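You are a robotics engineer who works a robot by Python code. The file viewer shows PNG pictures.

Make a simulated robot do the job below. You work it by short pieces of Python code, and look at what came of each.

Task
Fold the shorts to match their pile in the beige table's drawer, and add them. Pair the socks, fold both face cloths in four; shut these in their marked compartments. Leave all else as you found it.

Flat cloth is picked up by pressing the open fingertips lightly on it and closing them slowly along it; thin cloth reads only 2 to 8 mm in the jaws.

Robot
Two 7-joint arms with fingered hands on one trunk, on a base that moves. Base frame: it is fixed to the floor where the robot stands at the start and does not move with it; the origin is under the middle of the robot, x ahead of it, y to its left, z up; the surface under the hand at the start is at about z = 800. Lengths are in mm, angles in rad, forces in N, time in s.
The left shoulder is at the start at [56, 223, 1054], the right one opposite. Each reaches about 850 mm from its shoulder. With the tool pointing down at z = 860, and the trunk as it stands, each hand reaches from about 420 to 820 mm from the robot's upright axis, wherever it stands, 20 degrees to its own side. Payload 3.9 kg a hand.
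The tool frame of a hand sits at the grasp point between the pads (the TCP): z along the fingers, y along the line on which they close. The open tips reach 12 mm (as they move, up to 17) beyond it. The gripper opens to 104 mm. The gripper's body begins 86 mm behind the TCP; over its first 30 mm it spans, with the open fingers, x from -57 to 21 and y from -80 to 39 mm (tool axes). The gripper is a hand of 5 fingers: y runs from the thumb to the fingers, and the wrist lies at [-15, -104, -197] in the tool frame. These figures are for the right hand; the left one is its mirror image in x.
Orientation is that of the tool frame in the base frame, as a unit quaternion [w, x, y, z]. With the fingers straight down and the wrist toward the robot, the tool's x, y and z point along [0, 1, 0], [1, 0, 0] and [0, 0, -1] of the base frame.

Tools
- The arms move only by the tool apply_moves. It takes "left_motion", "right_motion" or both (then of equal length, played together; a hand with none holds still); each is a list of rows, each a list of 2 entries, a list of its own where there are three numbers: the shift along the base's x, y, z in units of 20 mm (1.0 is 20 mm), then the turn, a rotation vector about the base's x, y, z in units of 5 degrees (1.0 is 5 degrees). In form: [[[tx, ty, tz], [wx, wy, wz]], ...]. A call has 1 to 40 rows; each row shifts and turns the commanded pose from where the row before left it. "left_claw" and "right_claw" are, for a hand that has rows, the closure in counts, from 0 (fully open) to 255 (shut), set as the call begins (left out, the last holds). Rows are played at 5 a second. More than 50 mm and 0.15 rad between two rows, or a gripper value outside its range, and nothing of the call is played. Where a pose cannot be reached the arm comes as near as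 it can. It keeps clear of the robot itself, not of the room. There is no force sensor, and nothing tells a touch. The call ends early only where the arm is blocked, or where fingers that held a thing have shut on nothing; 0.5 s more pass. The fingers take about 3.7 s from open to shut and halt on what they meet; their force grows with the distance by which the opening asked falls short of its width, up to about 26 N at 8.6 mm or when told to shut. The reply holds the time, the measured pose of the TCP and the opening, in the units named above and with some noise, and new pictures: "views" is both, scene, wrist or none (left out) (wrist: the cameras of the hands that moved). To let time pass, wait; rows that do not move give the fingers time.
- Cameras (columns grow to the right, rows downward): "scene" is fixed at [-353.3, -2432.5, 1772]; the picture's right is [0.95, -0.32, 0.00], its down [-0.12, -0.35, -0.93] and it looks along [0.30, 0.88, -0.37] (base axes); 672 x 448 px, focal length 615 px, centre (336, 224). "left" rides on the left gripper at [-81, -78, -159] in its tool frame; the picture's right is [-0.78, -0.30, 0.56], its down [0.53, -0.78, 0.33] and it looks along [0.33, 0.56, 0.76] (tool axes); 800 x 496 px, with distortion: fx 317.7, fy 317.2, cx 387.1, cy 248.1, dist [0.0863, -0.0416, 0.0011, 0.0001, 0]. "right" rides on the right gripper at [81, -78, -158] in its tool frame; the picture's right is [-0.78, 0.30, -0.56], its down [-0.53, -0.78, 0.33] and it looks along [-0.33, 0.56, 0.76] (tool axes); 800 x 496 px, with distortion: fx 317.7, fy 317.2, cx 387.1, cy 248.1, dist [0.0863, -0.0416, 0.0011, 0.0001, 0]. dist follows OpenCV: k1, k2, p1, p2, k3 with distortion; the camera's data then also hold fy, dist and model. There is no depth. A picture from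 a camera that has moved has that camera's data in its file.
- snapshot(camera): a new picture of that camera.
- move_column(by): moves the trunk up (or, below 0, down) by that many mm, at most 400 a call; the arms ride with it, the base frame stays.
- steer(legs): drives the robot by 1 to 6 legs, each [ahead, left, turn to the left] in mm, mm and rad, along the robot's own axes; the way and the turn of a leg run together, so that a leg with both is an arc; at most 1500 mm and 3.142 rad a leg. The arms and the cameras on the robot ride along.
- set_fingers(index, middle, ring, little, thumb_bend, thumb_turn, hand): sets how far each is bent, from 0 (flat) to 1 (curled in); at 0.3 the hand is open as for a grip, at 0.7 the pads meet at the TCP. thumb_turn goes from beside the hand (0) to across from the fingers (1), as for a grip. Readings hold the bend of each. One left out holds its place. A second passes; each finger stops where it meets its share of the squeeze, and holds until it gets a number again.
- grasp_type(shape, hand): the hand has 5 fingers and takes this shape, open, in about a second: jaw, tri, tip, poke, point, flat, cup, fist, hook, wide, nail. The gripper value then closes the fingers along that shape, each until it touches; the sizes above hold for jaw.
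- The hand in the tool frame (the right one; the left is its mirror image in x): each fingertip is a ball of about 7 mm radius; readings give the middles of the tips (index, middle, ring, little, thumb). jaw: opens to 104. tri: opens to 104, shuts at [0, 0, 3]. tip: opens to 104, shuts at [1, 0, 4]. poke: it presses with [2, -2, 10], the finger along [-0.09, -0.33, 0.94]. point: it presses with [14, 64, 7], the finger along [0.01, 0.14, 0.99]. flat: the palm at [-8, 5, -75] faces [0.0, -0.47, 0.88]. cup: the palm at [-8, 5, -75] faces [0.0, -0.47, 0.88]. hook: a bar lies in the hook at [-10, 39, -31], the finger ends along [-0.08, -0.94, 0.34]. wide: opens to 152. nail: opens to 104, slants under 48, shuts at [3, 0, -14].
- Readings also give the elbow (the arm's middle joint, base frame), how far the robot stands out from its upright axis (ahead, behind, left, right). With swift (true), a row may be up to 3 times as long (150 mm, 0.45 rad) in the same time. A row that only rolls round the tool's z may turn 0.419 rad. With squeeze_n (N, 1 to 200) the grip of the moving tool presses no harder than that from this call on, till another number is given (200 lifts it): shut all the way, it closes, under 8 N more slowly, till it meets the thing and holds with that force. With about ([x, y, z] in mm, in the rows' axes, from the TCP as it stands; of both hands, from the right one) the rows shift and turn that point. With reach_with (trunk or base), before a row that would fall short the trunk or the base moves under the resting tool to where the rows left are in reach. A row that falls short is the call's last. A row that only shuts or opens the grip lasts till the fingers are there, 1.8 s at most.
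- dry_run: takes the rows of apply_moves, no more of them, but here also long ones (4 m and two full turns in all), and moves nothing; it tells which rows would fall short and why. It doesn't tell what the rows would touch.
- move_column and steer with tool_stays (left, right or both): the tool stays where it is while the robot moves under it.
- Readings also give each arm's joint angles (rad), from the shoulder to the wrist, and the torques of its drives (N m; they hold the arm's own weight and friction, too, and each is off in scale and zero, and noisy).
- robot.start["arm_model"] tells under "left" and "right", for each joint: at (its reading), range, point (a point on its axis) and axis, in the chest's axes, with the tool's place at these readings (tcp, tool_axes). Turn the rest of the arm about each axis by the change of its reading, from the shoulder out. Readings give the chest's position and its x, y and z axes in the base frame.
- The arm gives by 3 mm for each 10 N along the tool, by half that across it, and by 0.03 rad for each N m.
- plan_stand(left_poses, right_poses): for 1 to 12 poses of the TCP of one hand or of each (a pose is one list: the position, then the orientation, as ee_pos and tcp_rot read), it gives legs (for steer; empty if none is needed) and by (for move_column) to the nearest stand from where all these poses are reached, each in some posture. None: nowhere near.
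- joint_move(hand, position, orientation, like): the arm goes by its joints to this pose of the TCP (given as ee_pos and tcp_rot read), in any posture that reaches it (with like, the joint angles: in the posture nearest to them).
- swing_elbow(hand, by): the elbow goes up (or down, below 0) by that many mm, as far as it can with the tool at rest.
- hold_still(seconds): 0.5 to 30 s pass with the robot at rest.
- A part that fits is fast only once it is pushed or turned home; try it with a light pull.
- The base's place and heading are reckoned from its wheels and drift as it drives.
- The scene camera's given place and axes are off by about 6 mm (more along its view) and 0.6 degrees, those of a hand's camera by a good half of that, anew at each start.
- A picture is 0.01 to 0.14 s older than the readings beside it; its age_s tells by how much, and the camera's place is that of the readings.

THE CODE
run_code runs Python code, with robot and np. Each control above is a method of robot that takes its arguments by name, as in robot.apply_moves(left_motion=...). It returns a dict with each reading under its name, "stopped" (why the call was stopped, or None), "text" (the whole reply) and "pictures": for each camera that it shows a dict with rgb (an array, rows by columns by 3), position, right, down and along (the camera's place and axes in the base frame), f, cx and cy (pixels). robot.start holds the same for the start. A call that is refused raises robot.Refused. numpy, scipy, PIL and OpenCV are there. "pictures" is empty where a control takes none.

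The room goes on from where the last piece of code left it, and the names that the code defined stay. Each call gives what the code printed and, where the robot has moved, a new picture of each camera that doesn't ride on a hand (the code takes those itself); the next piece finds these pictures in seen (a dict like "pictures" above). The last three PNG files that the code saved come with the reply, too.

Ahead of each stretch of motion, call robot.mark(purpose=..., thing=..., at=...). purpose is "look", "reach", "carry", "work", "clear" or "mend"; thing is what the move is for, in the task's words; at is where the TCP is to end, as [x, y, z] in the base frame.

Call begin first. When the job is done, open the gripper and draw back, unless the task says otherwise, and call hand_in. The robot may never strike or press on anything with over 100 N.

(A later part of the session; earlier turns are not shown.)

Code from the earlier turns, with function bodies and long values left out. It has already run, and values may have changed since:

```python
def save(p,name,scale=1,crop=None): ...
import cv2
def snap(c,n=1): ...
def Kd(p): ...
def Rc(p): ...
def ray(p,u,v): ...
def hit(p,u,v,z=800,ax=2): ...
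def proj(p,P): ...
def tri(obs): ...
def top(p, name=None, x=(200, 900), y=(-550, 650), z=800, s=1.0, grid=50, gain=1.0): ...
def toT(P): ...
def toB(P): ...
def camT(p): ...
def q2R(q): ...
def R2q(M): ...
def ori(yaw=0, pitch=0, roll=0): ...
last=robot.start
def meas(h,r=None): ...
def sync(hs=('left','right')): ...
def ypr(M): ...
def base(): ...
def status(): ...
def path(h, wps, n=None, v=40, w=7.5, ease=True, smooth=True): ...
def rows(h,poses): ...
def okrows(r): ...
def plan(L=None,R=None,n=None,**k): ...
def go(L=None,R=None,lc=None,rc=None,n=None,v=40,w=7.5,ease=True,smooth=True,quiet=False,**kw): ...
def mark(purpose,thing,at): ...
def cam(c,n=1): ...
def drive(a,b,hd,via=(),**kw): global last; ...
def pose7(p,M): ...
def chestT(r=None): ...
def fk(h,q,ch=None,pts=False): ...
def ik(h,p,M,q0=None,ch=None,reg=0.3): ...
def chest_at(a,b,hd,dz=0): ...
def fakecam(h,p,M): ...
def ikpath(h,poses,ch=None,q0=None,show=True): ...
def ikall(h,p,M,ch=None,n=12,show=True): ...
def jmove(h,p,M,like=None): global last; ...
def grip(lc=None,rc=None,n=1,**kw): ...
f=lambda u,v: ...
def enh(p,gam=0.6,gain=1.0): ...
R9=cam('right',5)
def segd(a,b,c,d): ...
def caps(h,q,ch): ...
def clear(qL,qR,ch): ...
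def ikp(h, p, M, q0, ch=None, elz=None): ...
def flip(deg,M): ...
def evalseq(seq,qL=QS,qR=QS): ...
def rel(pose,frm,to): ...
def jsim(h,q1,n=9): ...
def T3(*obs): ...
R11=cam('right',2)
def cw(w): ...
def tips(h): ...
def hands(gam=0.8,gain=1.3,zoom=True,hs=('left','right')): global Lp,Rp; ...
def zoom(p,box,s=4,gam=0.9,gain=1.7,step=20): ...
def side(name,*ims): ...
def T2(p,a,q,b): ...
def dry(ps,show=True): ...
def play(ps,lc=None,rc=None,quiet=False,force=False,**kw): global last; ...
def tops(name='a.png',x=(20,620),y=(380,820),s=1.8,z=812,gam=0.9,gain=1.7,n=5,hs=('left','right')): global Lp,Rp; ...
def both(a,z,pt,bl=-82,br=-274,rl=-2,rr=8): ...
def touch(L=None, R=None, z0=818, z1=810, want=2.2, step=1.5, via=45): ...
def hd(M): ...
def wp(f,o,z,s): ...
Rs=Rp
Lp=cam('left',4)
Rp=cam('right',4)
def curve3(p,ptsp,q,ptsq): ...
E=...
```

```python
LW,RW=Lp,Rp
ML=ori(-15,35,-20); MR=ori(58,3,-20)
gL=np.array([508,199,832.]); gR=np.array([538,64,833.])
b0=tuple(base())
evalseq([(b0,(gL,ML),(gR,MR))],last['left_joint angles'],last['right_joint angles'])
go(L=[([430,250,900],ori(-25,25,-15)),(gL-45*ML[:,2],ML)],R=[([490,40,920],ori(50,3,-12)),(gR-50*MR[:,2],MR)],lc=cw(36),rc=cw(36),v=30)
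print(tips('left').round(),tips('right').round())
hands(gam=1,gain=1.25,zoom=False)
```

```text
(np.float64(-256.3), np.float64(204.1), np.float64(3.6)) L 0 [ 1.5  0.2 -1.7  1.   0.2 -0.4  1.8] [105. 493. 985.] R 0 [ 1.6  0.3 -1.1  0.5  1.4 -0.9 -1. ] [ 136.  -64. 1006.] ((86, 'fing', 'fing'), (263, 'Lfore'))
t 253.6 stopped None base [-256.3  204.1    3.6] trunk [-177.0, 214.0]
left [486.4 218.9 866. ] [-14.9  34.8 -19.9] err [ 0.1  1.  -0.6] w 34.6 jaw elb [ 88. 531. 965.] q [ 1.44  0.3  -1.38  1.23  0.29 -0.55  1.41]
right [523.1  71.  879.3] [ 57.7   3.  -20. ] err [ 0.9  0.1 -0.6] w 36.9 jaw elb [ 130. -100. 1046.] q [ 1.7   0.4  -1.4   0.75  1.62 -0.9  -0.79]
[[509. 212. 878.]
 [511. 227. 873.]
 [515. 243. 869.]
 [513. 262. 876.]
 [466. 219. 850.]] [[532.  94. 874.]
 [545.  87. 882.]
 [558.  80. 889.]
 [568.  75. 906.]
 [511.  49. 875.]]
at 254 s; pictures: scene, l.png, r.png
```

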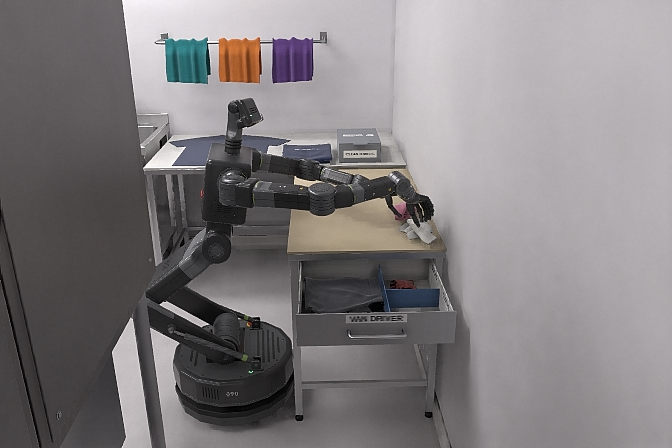

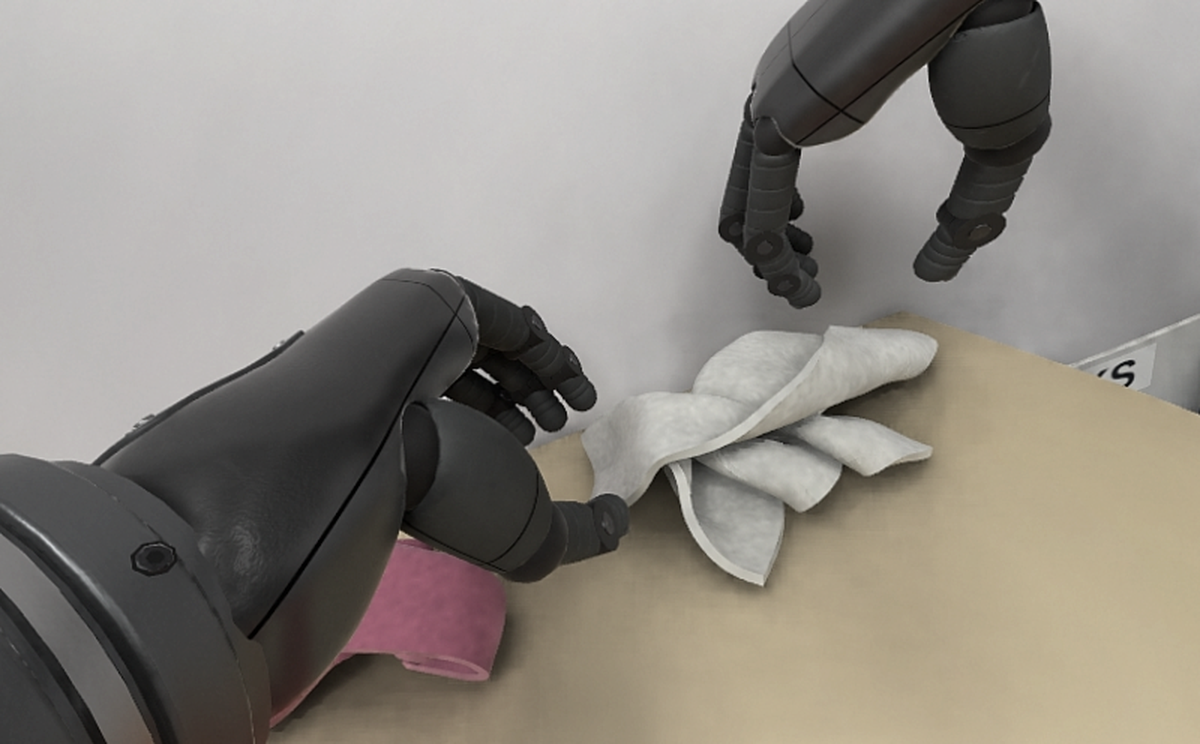

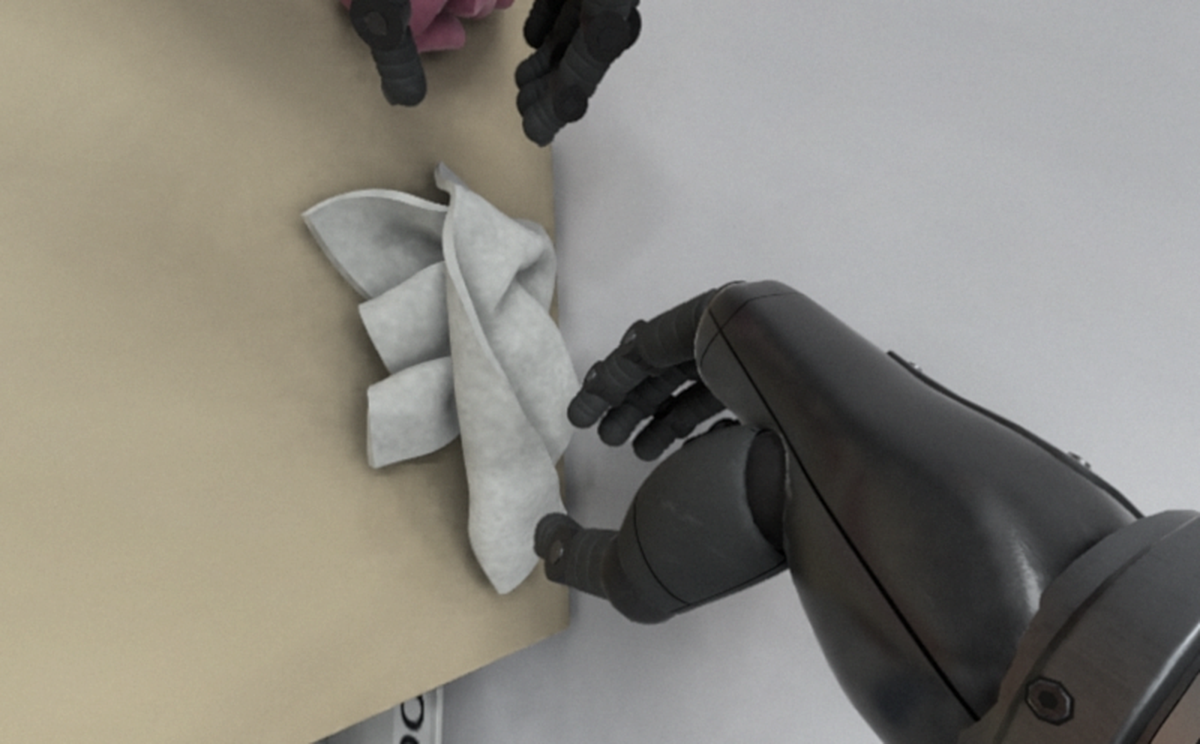

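```python
EL=[(405,223),(411,207),(415,190),(417,172),(423,158),(427,140),(426,118),(421,100),(412,90),(403,88),(394.5,89)]
E1=curve3(LW,EL[1:6],Lp,[(419,338),(428,325),(436,312),(444,305),(465,302),(490,289),(515,265),(540,244),(551,228),(554,218)])
E2=curve3(LW,EL[5:],Rp,[(299,150),(300,170),(308,195),(325,230),(345,265),(360,290),(371,312),(376,335),(380,345)])
print(E1.round(),E2.round())
print('dome',T2(LW,(381,112),Rp,(386,262)))
def overlay(p,pts,box,s=4,gam=1,gain=1.25):
    im=zoom(p,box,s,gam,gain,step=40)
    for P,c in pts:
        for uv,X in zip(proj(p,P),np.atleast_2d(P)):
            r=7*p['f']/np.linalg.norm(X-p['position'])*s if c[0]==255 else 3
            cv2.circle(im,(int((uv[0]-box[0]+.5)*s),int((uv[1]-box[1]+.5)*s)),int(r),c,1)
    return im
def tipsat(h,p,M): return p+np.array(last[h+'_fingertips'])[[0,1,2,4]]@M.T
pts=[(tipsat('left',gL,ML),(255,0,0)),(tipsat('right',gR,MR),(255,0,255)),(np.r_[E1,E2],(0,160,0))]
side('a.png',overlay(Lp,pts,(370,190,640,400),3),overlay(Rp,pts,(190,90,420,410),3)); side('b.png',overlay(LW,pts,(345,55,490,235),5))
```

```text
[[513. 210. 813.]
 [497. 201. 835.]
 [489. 189. 851.]
 [487. 172. 849.]
 [485. 155. 854.]] [[489. 151. 849.]
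 [493. 129. 856.]
 [503. 109. 860.]
 [522.  89. 858.]
 [545.  73. 849.]
 [579.  48. 829.]]
dome (array([564.1, 105.5, 853.5]), np.float64(0.2))
at 254 s; pictures: a.png, b.png
```

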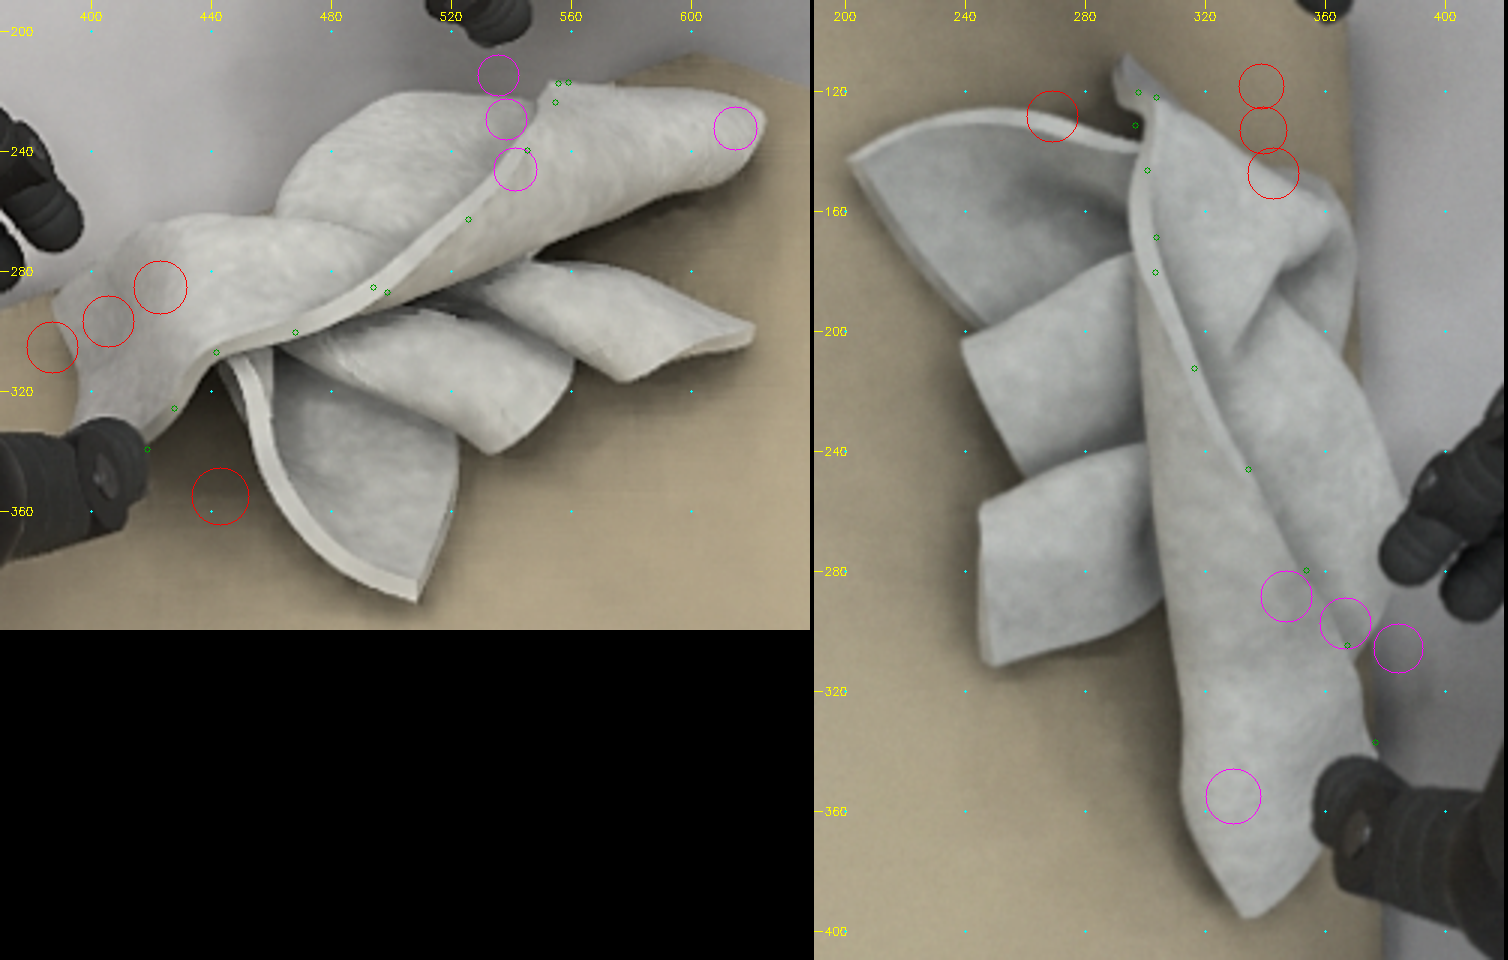

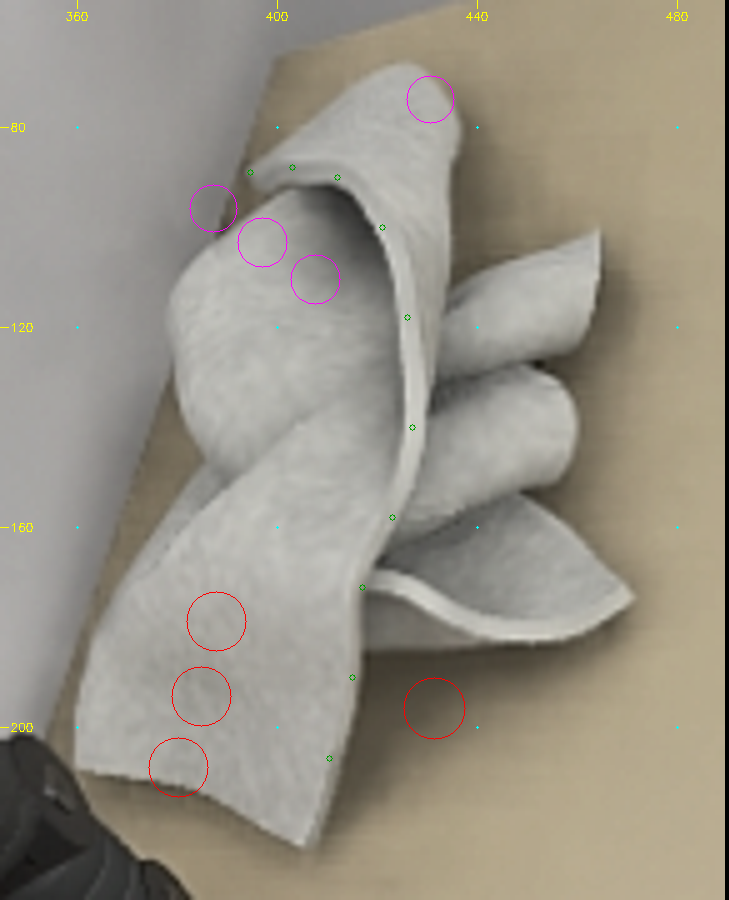

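```python
gL=np.array([508,201,832.]); gR=np.array([545,60,839.])
go(L=[(gL+[-8,2,4],ML),(gL,ML)],R=[(gR+[-4,3,18],MR),(gR,MR)],v=15,quiet=True)
mark('work','white face cloth',[400,100,1060])
go(L=[(gL,None)],R=[(gR+[-1,-2,-4],None)],n=8,lc=255,rc=255)
print(last['left_fingertips'],last['right_fingertips'])
hands(gam=1,gain=1.25,zoom=False)
```

```text
t 259.8 stopped None base [-256.3  204.1    3.6] trunk [-177.0, 214.0]
left [507.8 200.6 832.1] [-14.9  34.8 -19.8] err [-0.2 -0.4  0.1] w 0.0 jaw elb [ 94. 493. 952.] q [ 1.41  0.18 -1.39  1.02  0.23 -0.44  1.44]
right [544.5  58.5 834.9] [ 57.7   3.  -20. ] err [ 0.5  0.5 -0.1] w 0.0 jaw elb [ 137.  -60. 1026.] q [ 1.63  0.27 -1.33  0.45  1.68 -0.88 -1.03]
[[-5.8, 6.5, 4.7], [7.1, 2.5, 6.0], [26.7, 0.3, -0.2], [42.7, 2.6, -12.1], [-1.3, -8.4, 4.1]] [[6.4, 3.6, 3.8], [-9.8, -4.5, 0.8], [-27.1, -0.1, 1.3], [-43.3, 1.9, -12.7], [-0.3, -5.8, 3.0]]
at 260 s; pictures: scene, l.png, r.png
```

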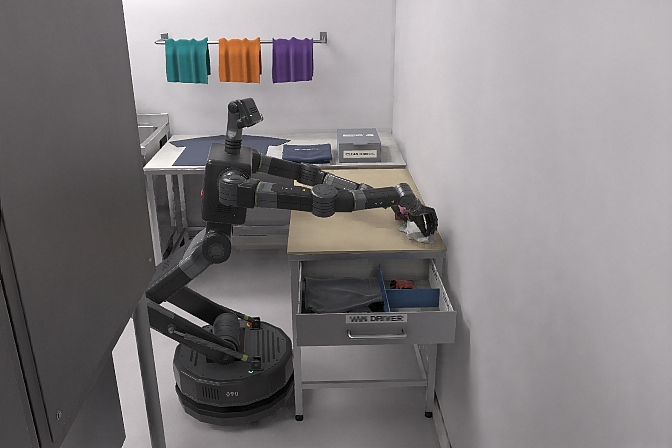

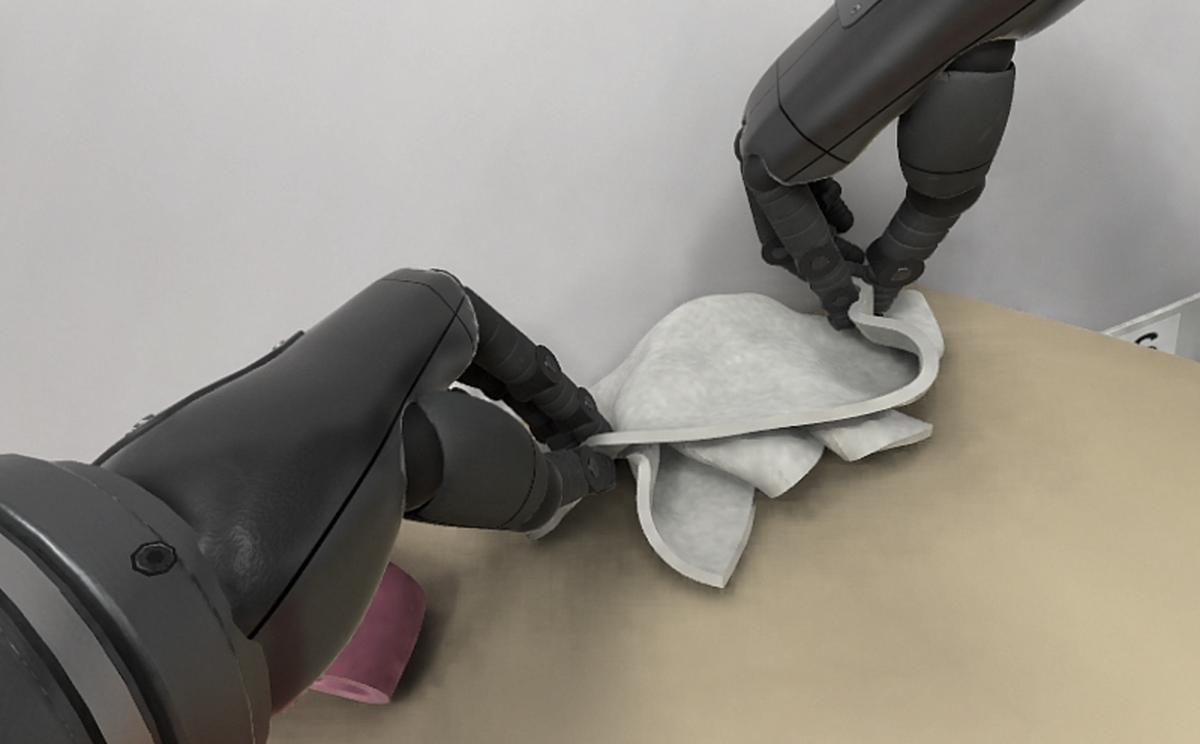

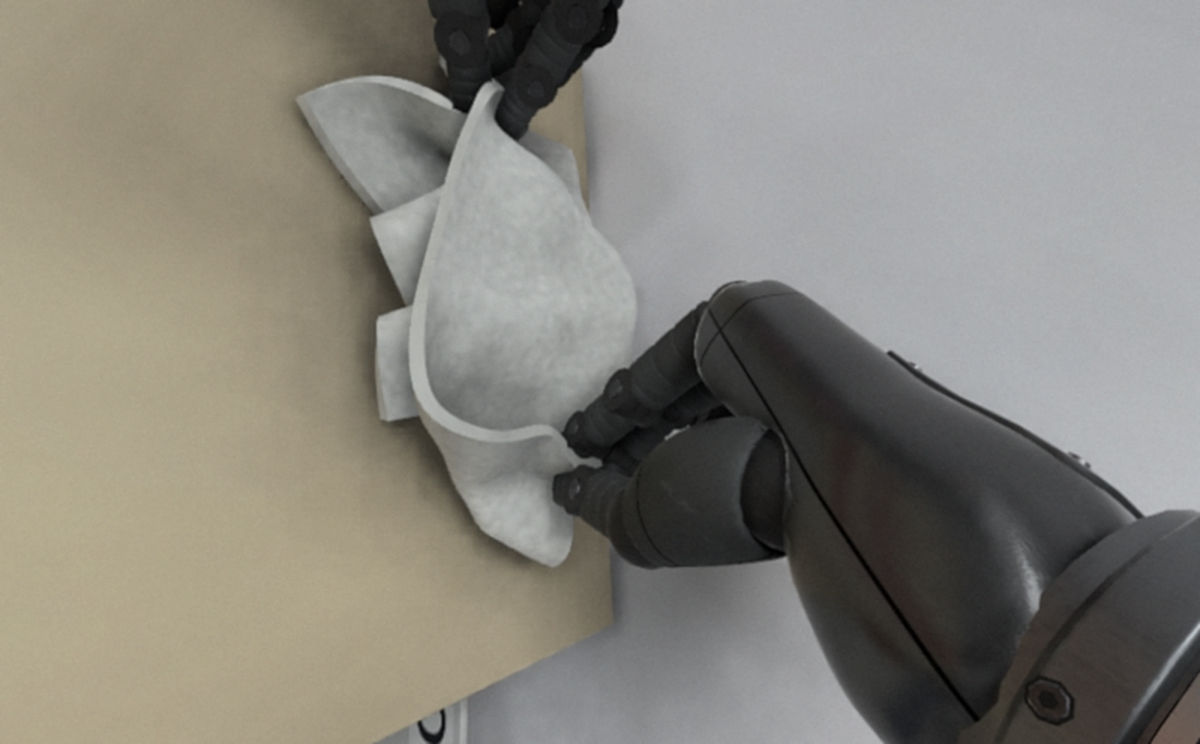

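```python
def check(ps,every=2):
    q={h:np.array(last[h+'_joint angles']) for h in ('left','right')}; ch=chestT(); n=len(next(iter(ps.values()))); out=[]
    for i in list(range(0,n,every))+[n-1]:
        for h in ps: q[h],e=ik(h,*ps[h][i],q[h],ch,reg=2)
        out.append(clear(q['left'],q['right'],ch)[0])
    print('min clearance',min(out))
ML=ori(-10,10,-10); MR=ori(10,10,10)
ps=plan(L=[([485,215,900],ori(-15,30,-18)),([410,240,1000],ori(-12,20,-14)),([350,262,1085],ML)],R=[([505,60,905],ori(45,5,-8)),([420,72,1000],ori(22,8,5)),([350,90,1085],MR)],v=30)
check(ps); play(ps)
hands(gam=1,gain=1.2,zoom=False)
S=cam('scene',8); save(enh(S,0.8,1.1),'s.png',6,(280,130,460,270))
```

```text
min clearance (50, 'cam', 'cam')
t 264.0 stopped None base [-256.3  204.1    3.6] trunk [-177.0, 214.0]
left [ 350.4  262.2 1084.8] [-10.   10.  -10.1] err [ 0.4  0.2 -0.2] w 0.0 jaw elb [  65.  573. 1161.] q [ 2.08  0.44 -1.43  1.49  1.32 -1.24  0.98]
right [ 350.6   90.6 1085. ] [10.1 10.2  9.8] err [ 0.6  0.6 -0. ] w 0.0 jaw elb [  57. -208. 1148.] q [ 2.11  0.76 -1.45  1.66  1.37 -1.26  0.91]
at 266 s; pictures: scene, l.png, r.png, s.png
```

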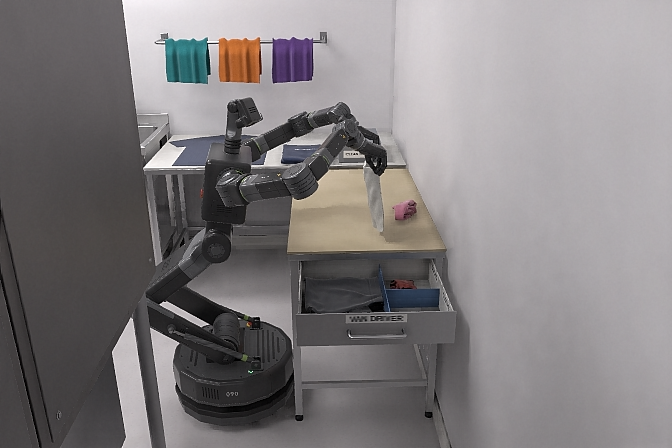

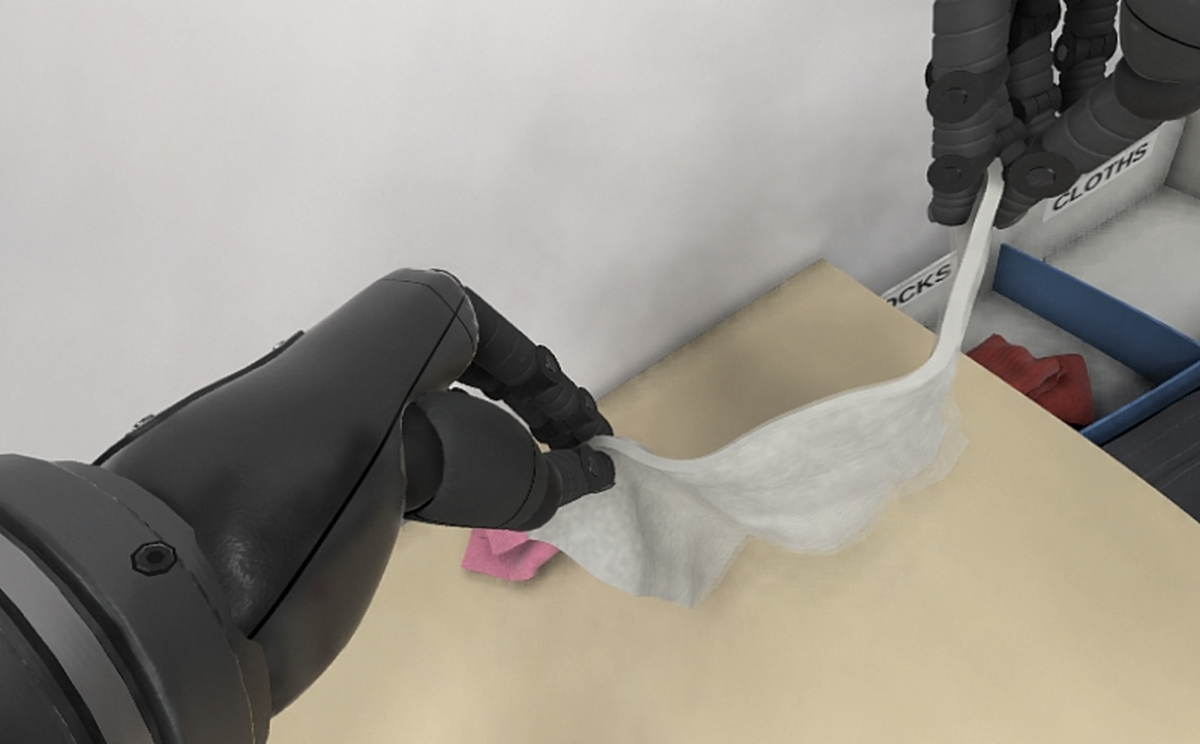

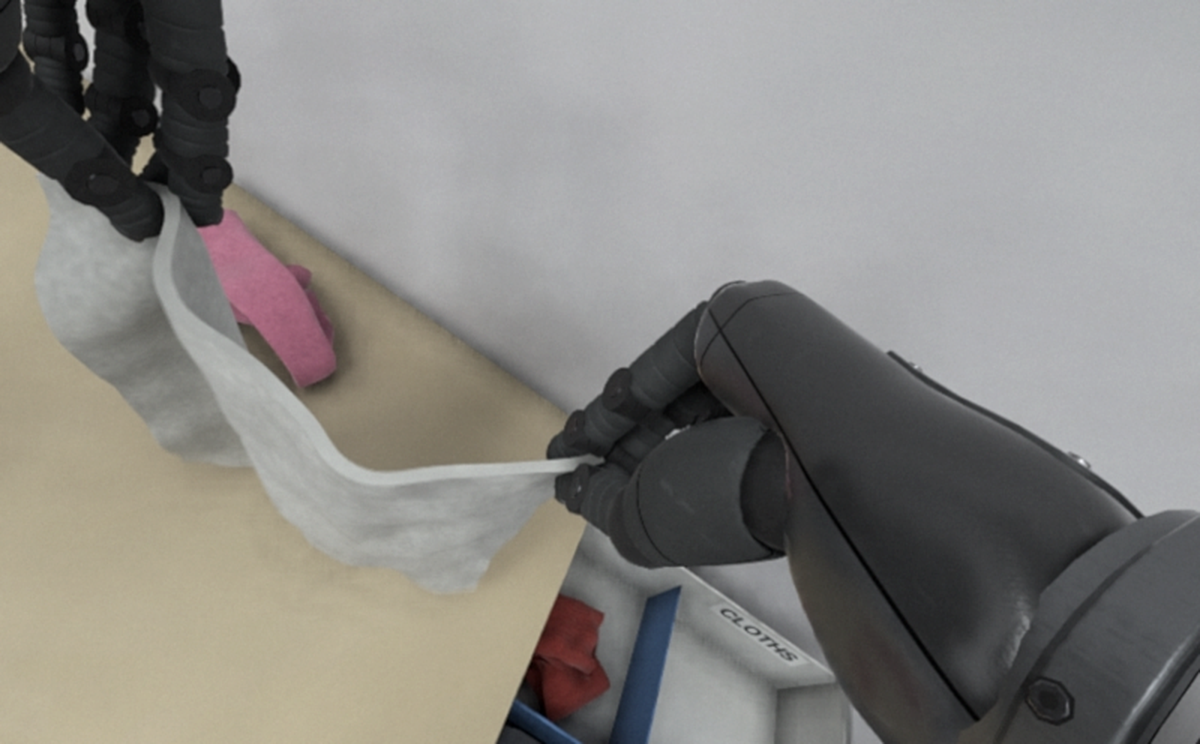

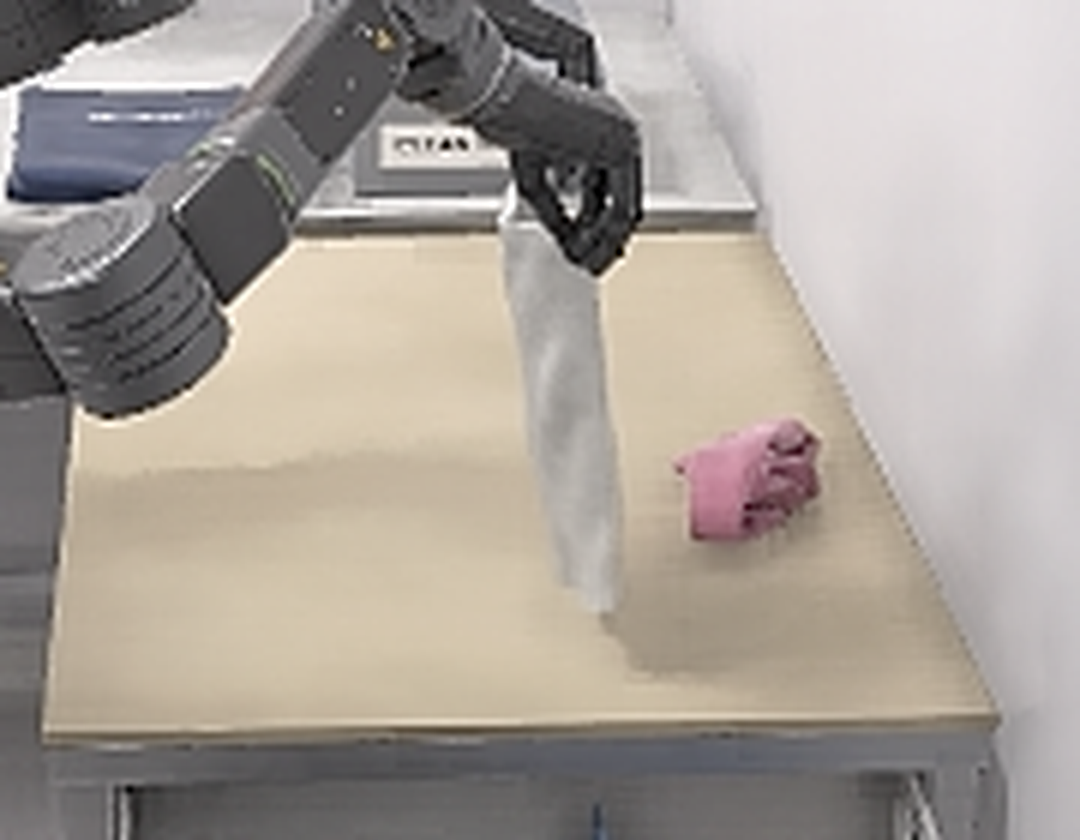

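```python
Lp=cam('left',2);Rp=cam('right',2)
side('a.png',zoom(Lp,(330,80,700,420),2.2,1,1.2,40),zoom(Rp,(10,90,420,420),2.2,1,1.2,40))
E=curve3(Lp,[(u/1.5,v/1.5) for u,v in [(600,440),(640,455),(690,465),(750,432),(820,402),(900,384),(940,355),(962,290),(985,215)]],Rp,[(u/1.5,v/1.5) for u,v in [(168,195),(162,265),(185,325),(240,358),(300,410),(335,462),(380,478),(470,470),(590,462)]])
print(E.round(),np.linalg.norm(np.diff(np.r_[[meas('left')[0]],E,[meas('right')[0]]],axis=0),axis=1).sum())
print(hit(S,280+605/6,130+612/6,60,1).round(),hit(S,280+600/6,130+270/6,90,1).round())
```

```text
[[ 340.  250. 1101.]
 [ 329.  241. 1100.]
 [ 317.  229. 1098.]
 [ 303.  210. 1121.]
 [ 292.  196. 1135.]
 [ 298.  171. 1110.]
 [ 289.  170. 1131.]
 [ 278.  179. 1168.]
 [ 278.  177. 1181.]] 369.0508086425921
[363.  60. 848.] [ 357.   90. 1070.]
at 268 s; pictures: a.png
```

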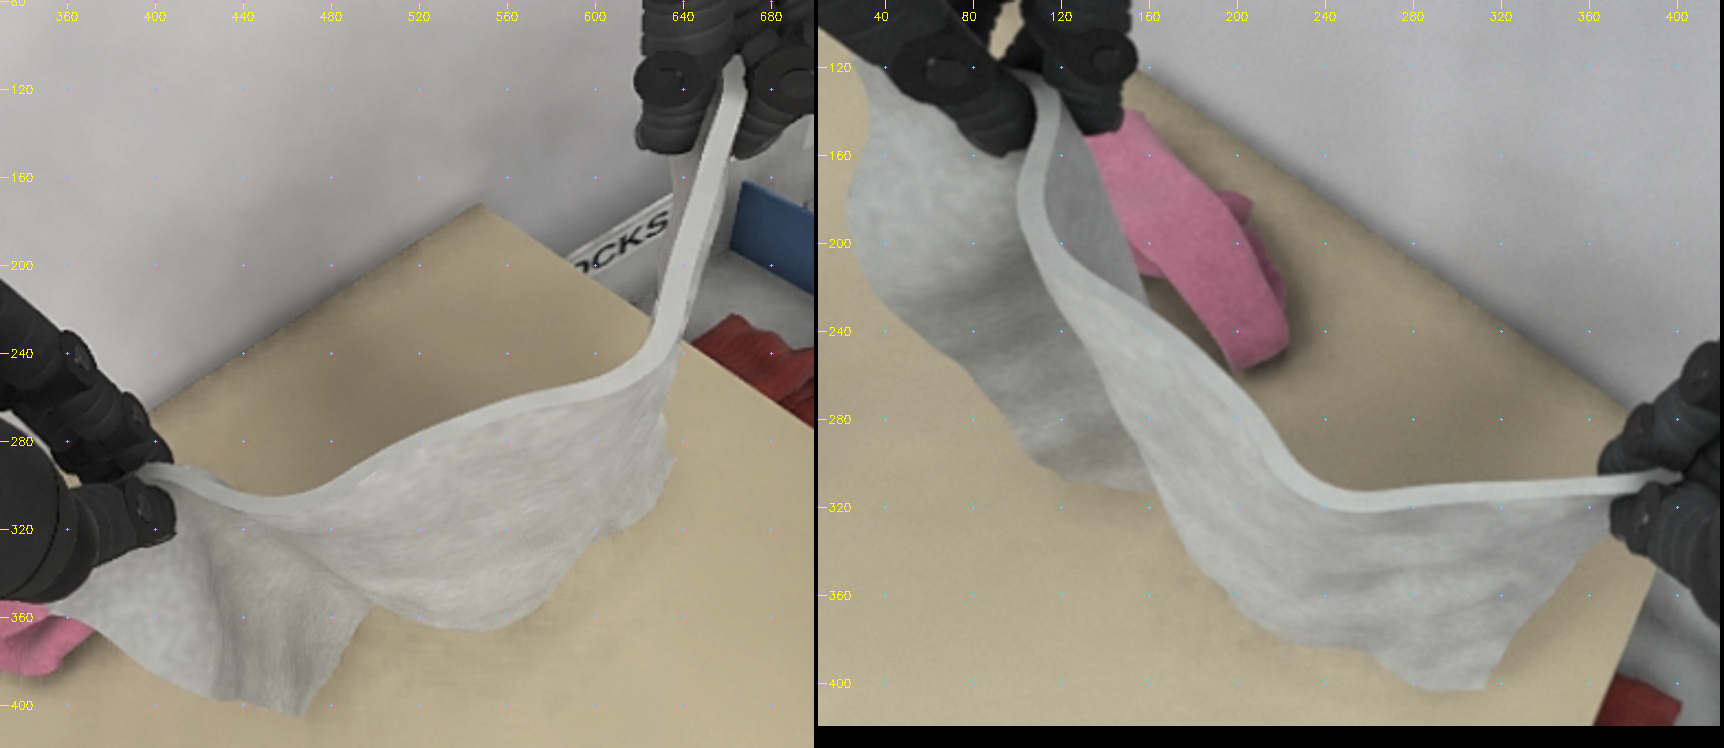

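```python
def pair(a,z,pt,bc=168,d=186,yaw=6,roll=8,sk=0): return ([a+sk,bc+d/2,z],ori(-yaw,pt,-roll)),([a-sk,bc-d/2,z],ori(yaw,pt,roll))
def gop(W,**k): return go(L=[w[0] for w in W],R=[w[1] for w in W],**k)
gop([pair(425,1075,18),pair(400,1025,22),pair(310,950,20),pair(225,915,14)],v=24)
tops(x=(150,520),y=(-30,400),s=1.8,z=805,gam=1,gain=1.2,n=2)
S=cam('scene',8); save(enh(S,0.8,1.1),'s.png',7,(280,160,450,270))
```

```text
t 271.4 stopped None base [-256.3  204.1    3.6] trunk [-177.0, 214.0]
left [225.3 260.9 914.5] [-6.  14.  -7.9] err [ 0.3 -0.1 -0.5] w 0.0 jaw elb [  57.  616. 1091.] q [ 1.87  0.59 -1.62  2.22  0.78 -1.37  1.65]
right [225.8  75.8 914.9] [ 5.8 14.2  8.3] err [ 0.8  0.8 -0.1] w 0.0 jaw elb [  11. -273. 1077.] q [ 1.87  1.04 -1.62  2.4   0.8  -1.27  1.52]
at 272 s; pictures: scene, a.png, s.png
```

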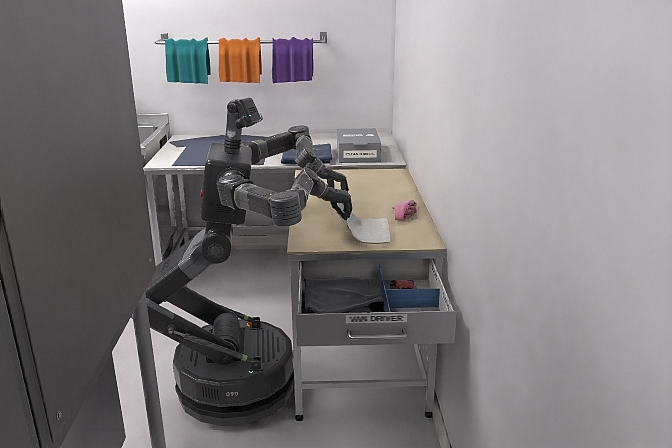

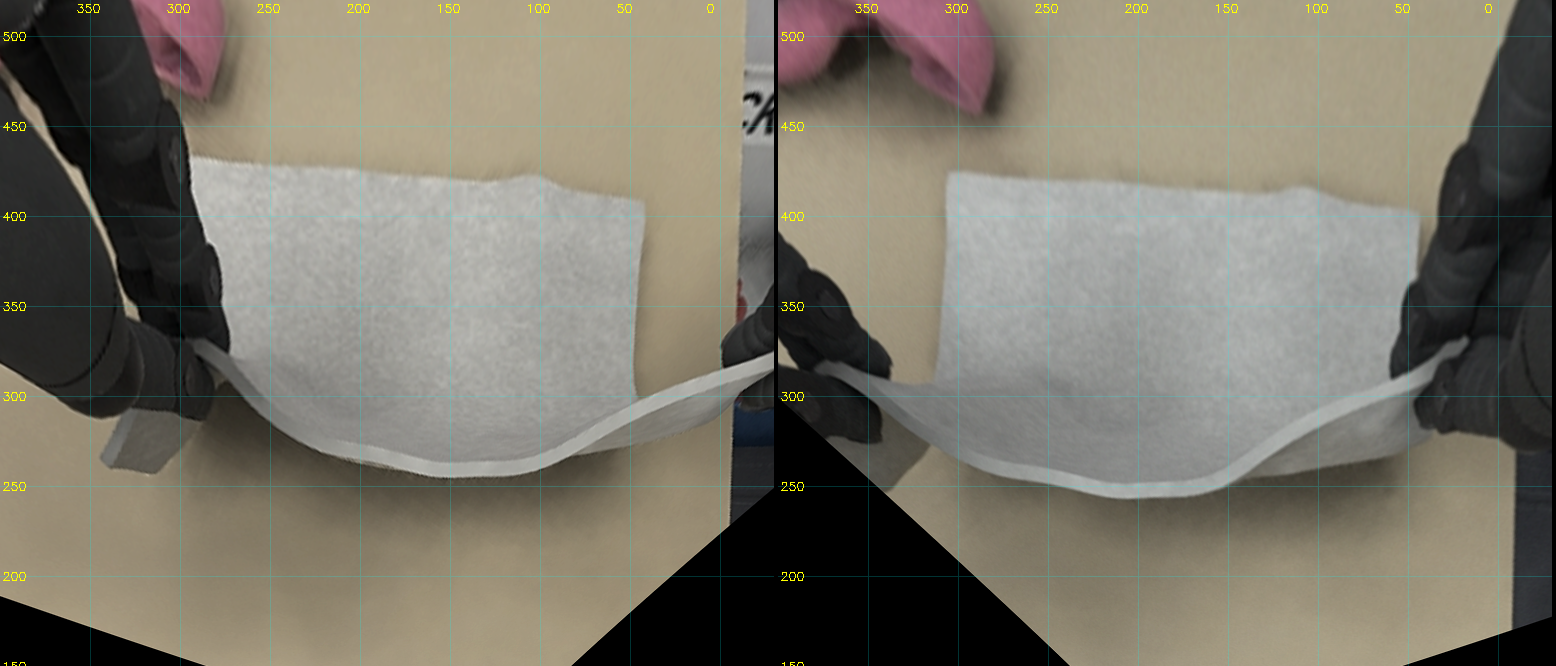

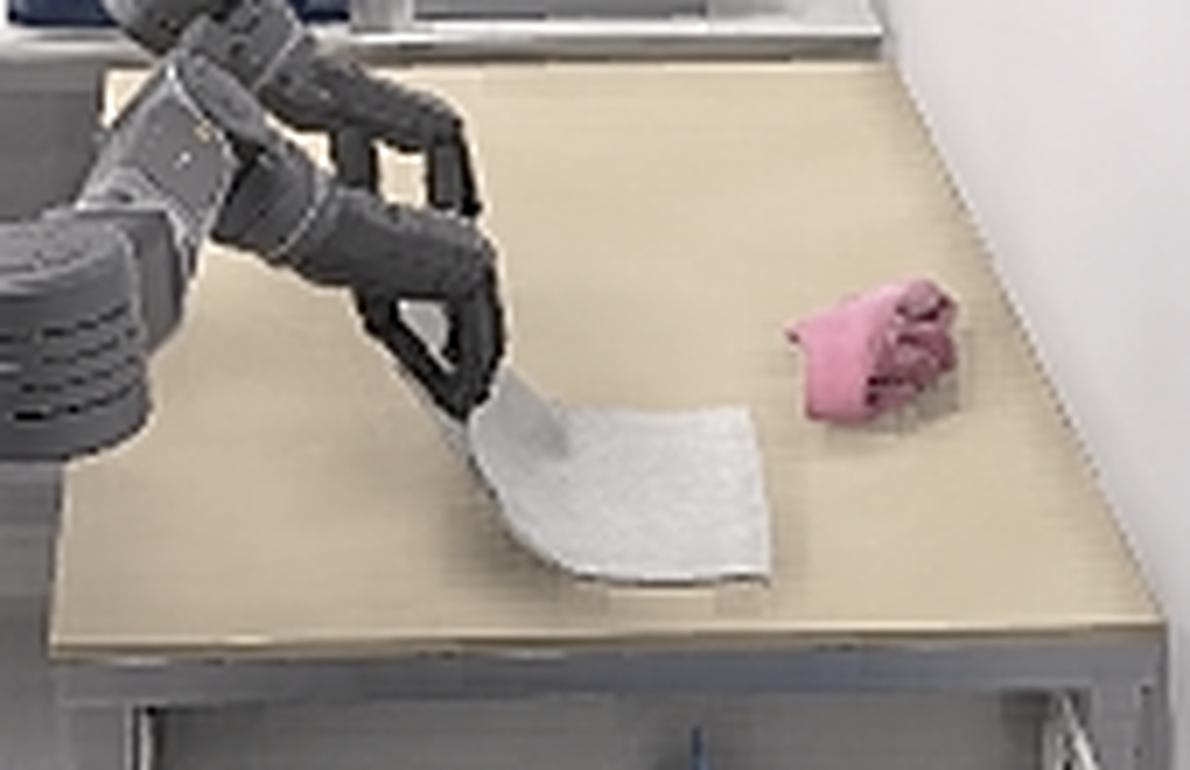

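```python
status()
hands()
S=cam('scene'); save(S,'s.png',2)
```

```text
t 271.4 stopped None base [-256.3  204.1    3.6] trunk [-177.0, 214.0]
left [225.3 260.9 914.5] [-6.  14.  -7.9] err [ 0.3 -0.1 -0.5] w 0.0 jaw elb [  57.  616. 1091.] q [ 1.87  0.59 -1.62  2.22  0.78 -1.37  1.65]
right [225.8  75.8 914.9] [ 5.8 14.2  8.3] err [ 0.8  0.8 -0.1] w 0.0 jaw elb [  11. -273. 1077.] q [ 1.87  1.04 -1.62  2.4   0.8  -1.27  1.52]
at 272 s; pictures: l.png, r.png, s.png
```

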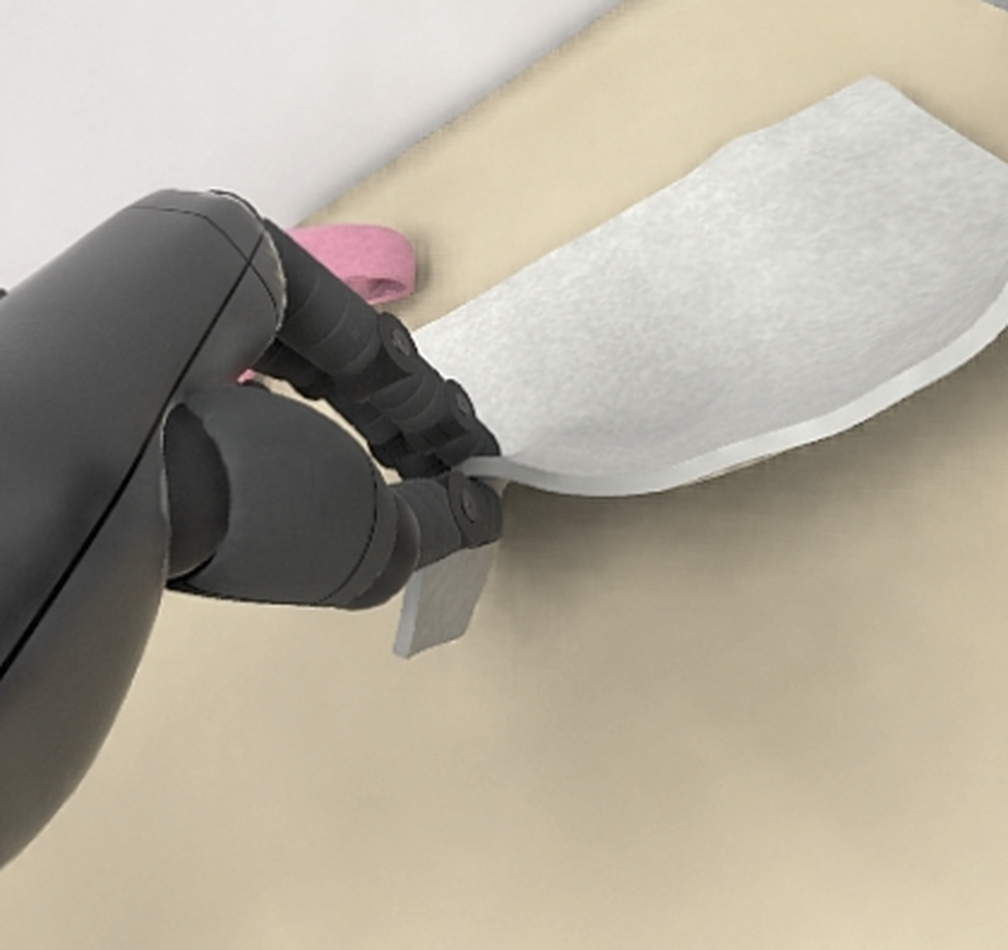

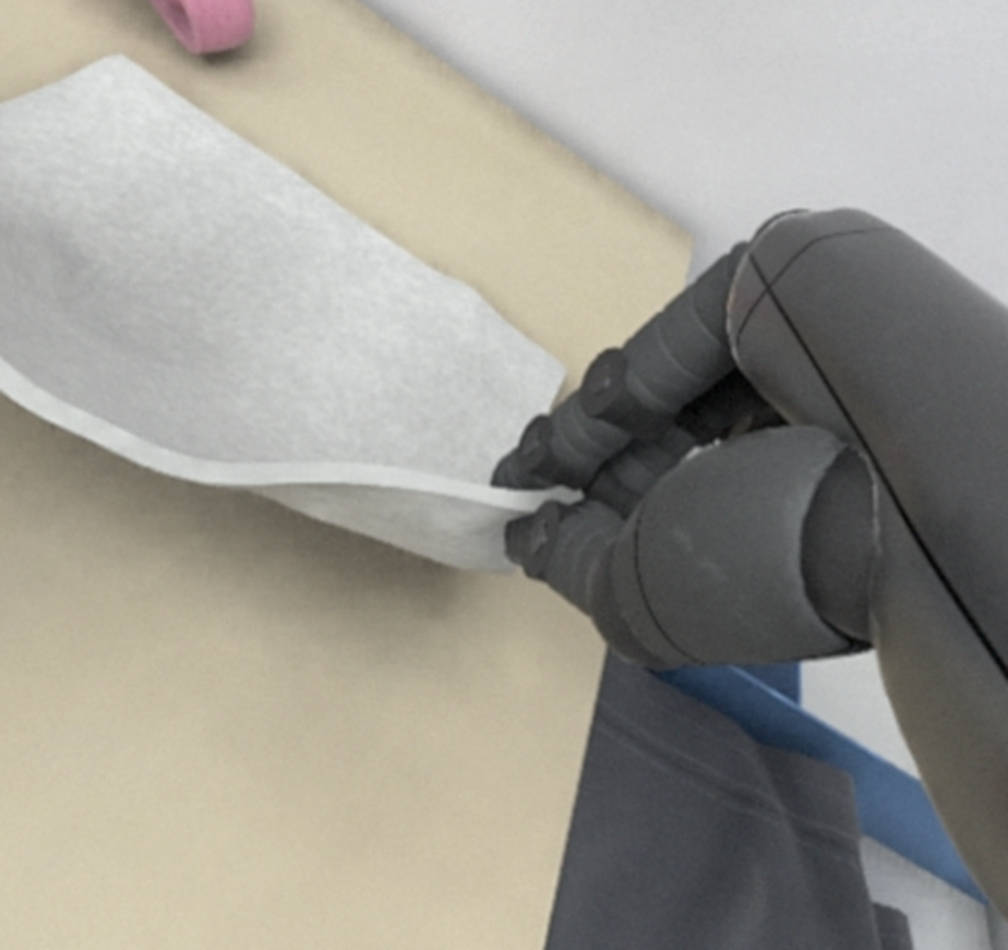

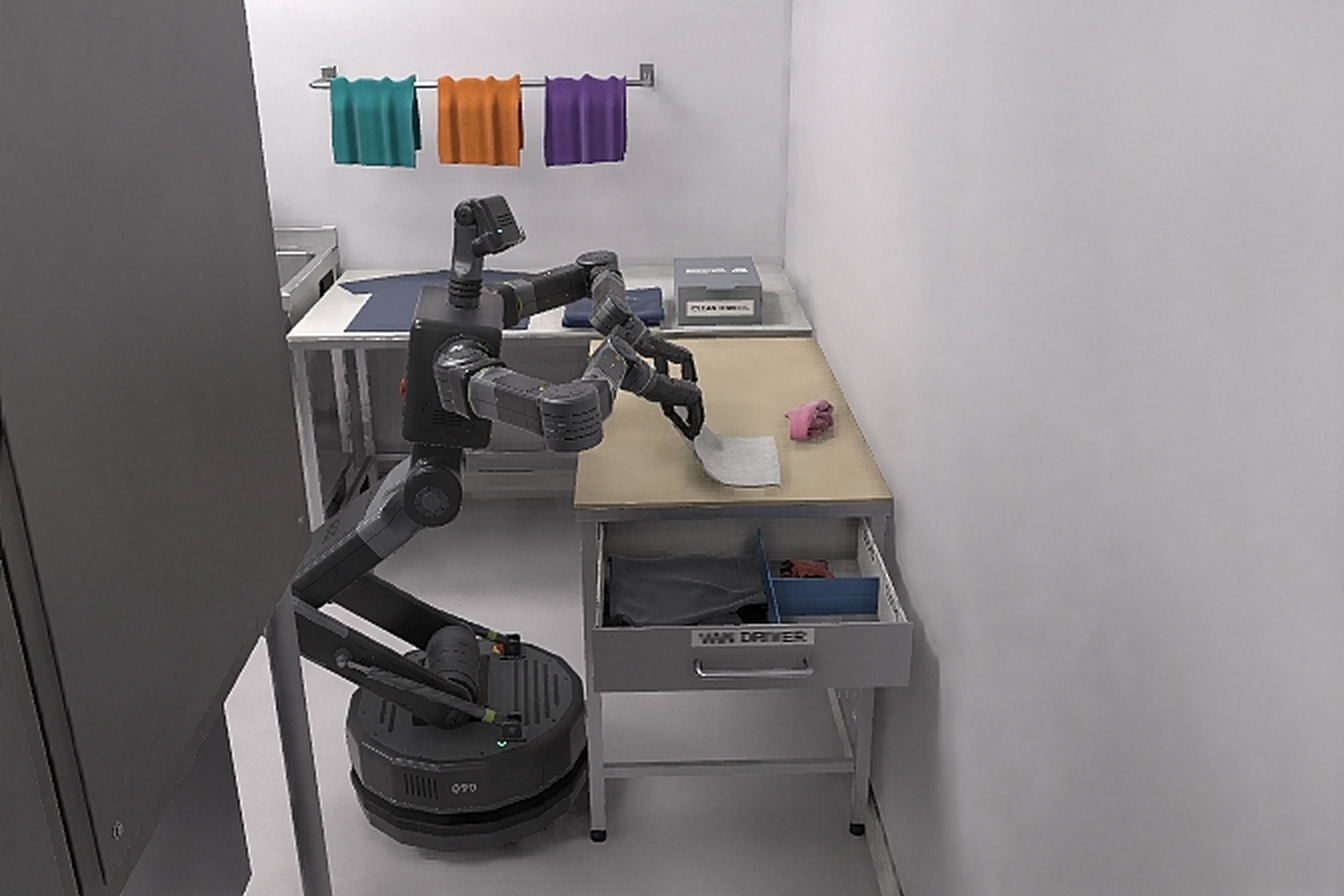

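```python
mark('work','white face cloth',[385,172,858])
W=[pair(275,920,6,bc=170,d=192,sk=3),pair(335,903,-5,bc=172,d=196,sk=6),pair(385,858,-14,bc=173,d=197,sk=8)]
gop(W,v=22)
hands()
S=cam('scene',3); save(S,'s.png',5,(300,160,460,270))
```

```text
t 274.2 stopped None base [-256.3  204.1    3.6] trunk [-177.0, 214.0]
left [393.  271.8 857.5] [ -6.2 -13.8  -8. ] err [-0.   0.3 -0.5] w 0.0 jaw elb [ 105.  514. 1066.] q [ 1.77  0.24 -1.58  1.05  1.46 -1.18  0.7 ]
right [377.2  74.9 858. ] [  6.1 -13.7   8. ] err [ 0.2  0.4 -0. ] w 0.0 jaw elb [  97. -176. 1073.] q [ 1.81  0.65 -1.63  1.38  1.47 -1.17  0.74]
at 274 s; pictures: scene, l.png, r.png, s.png
```

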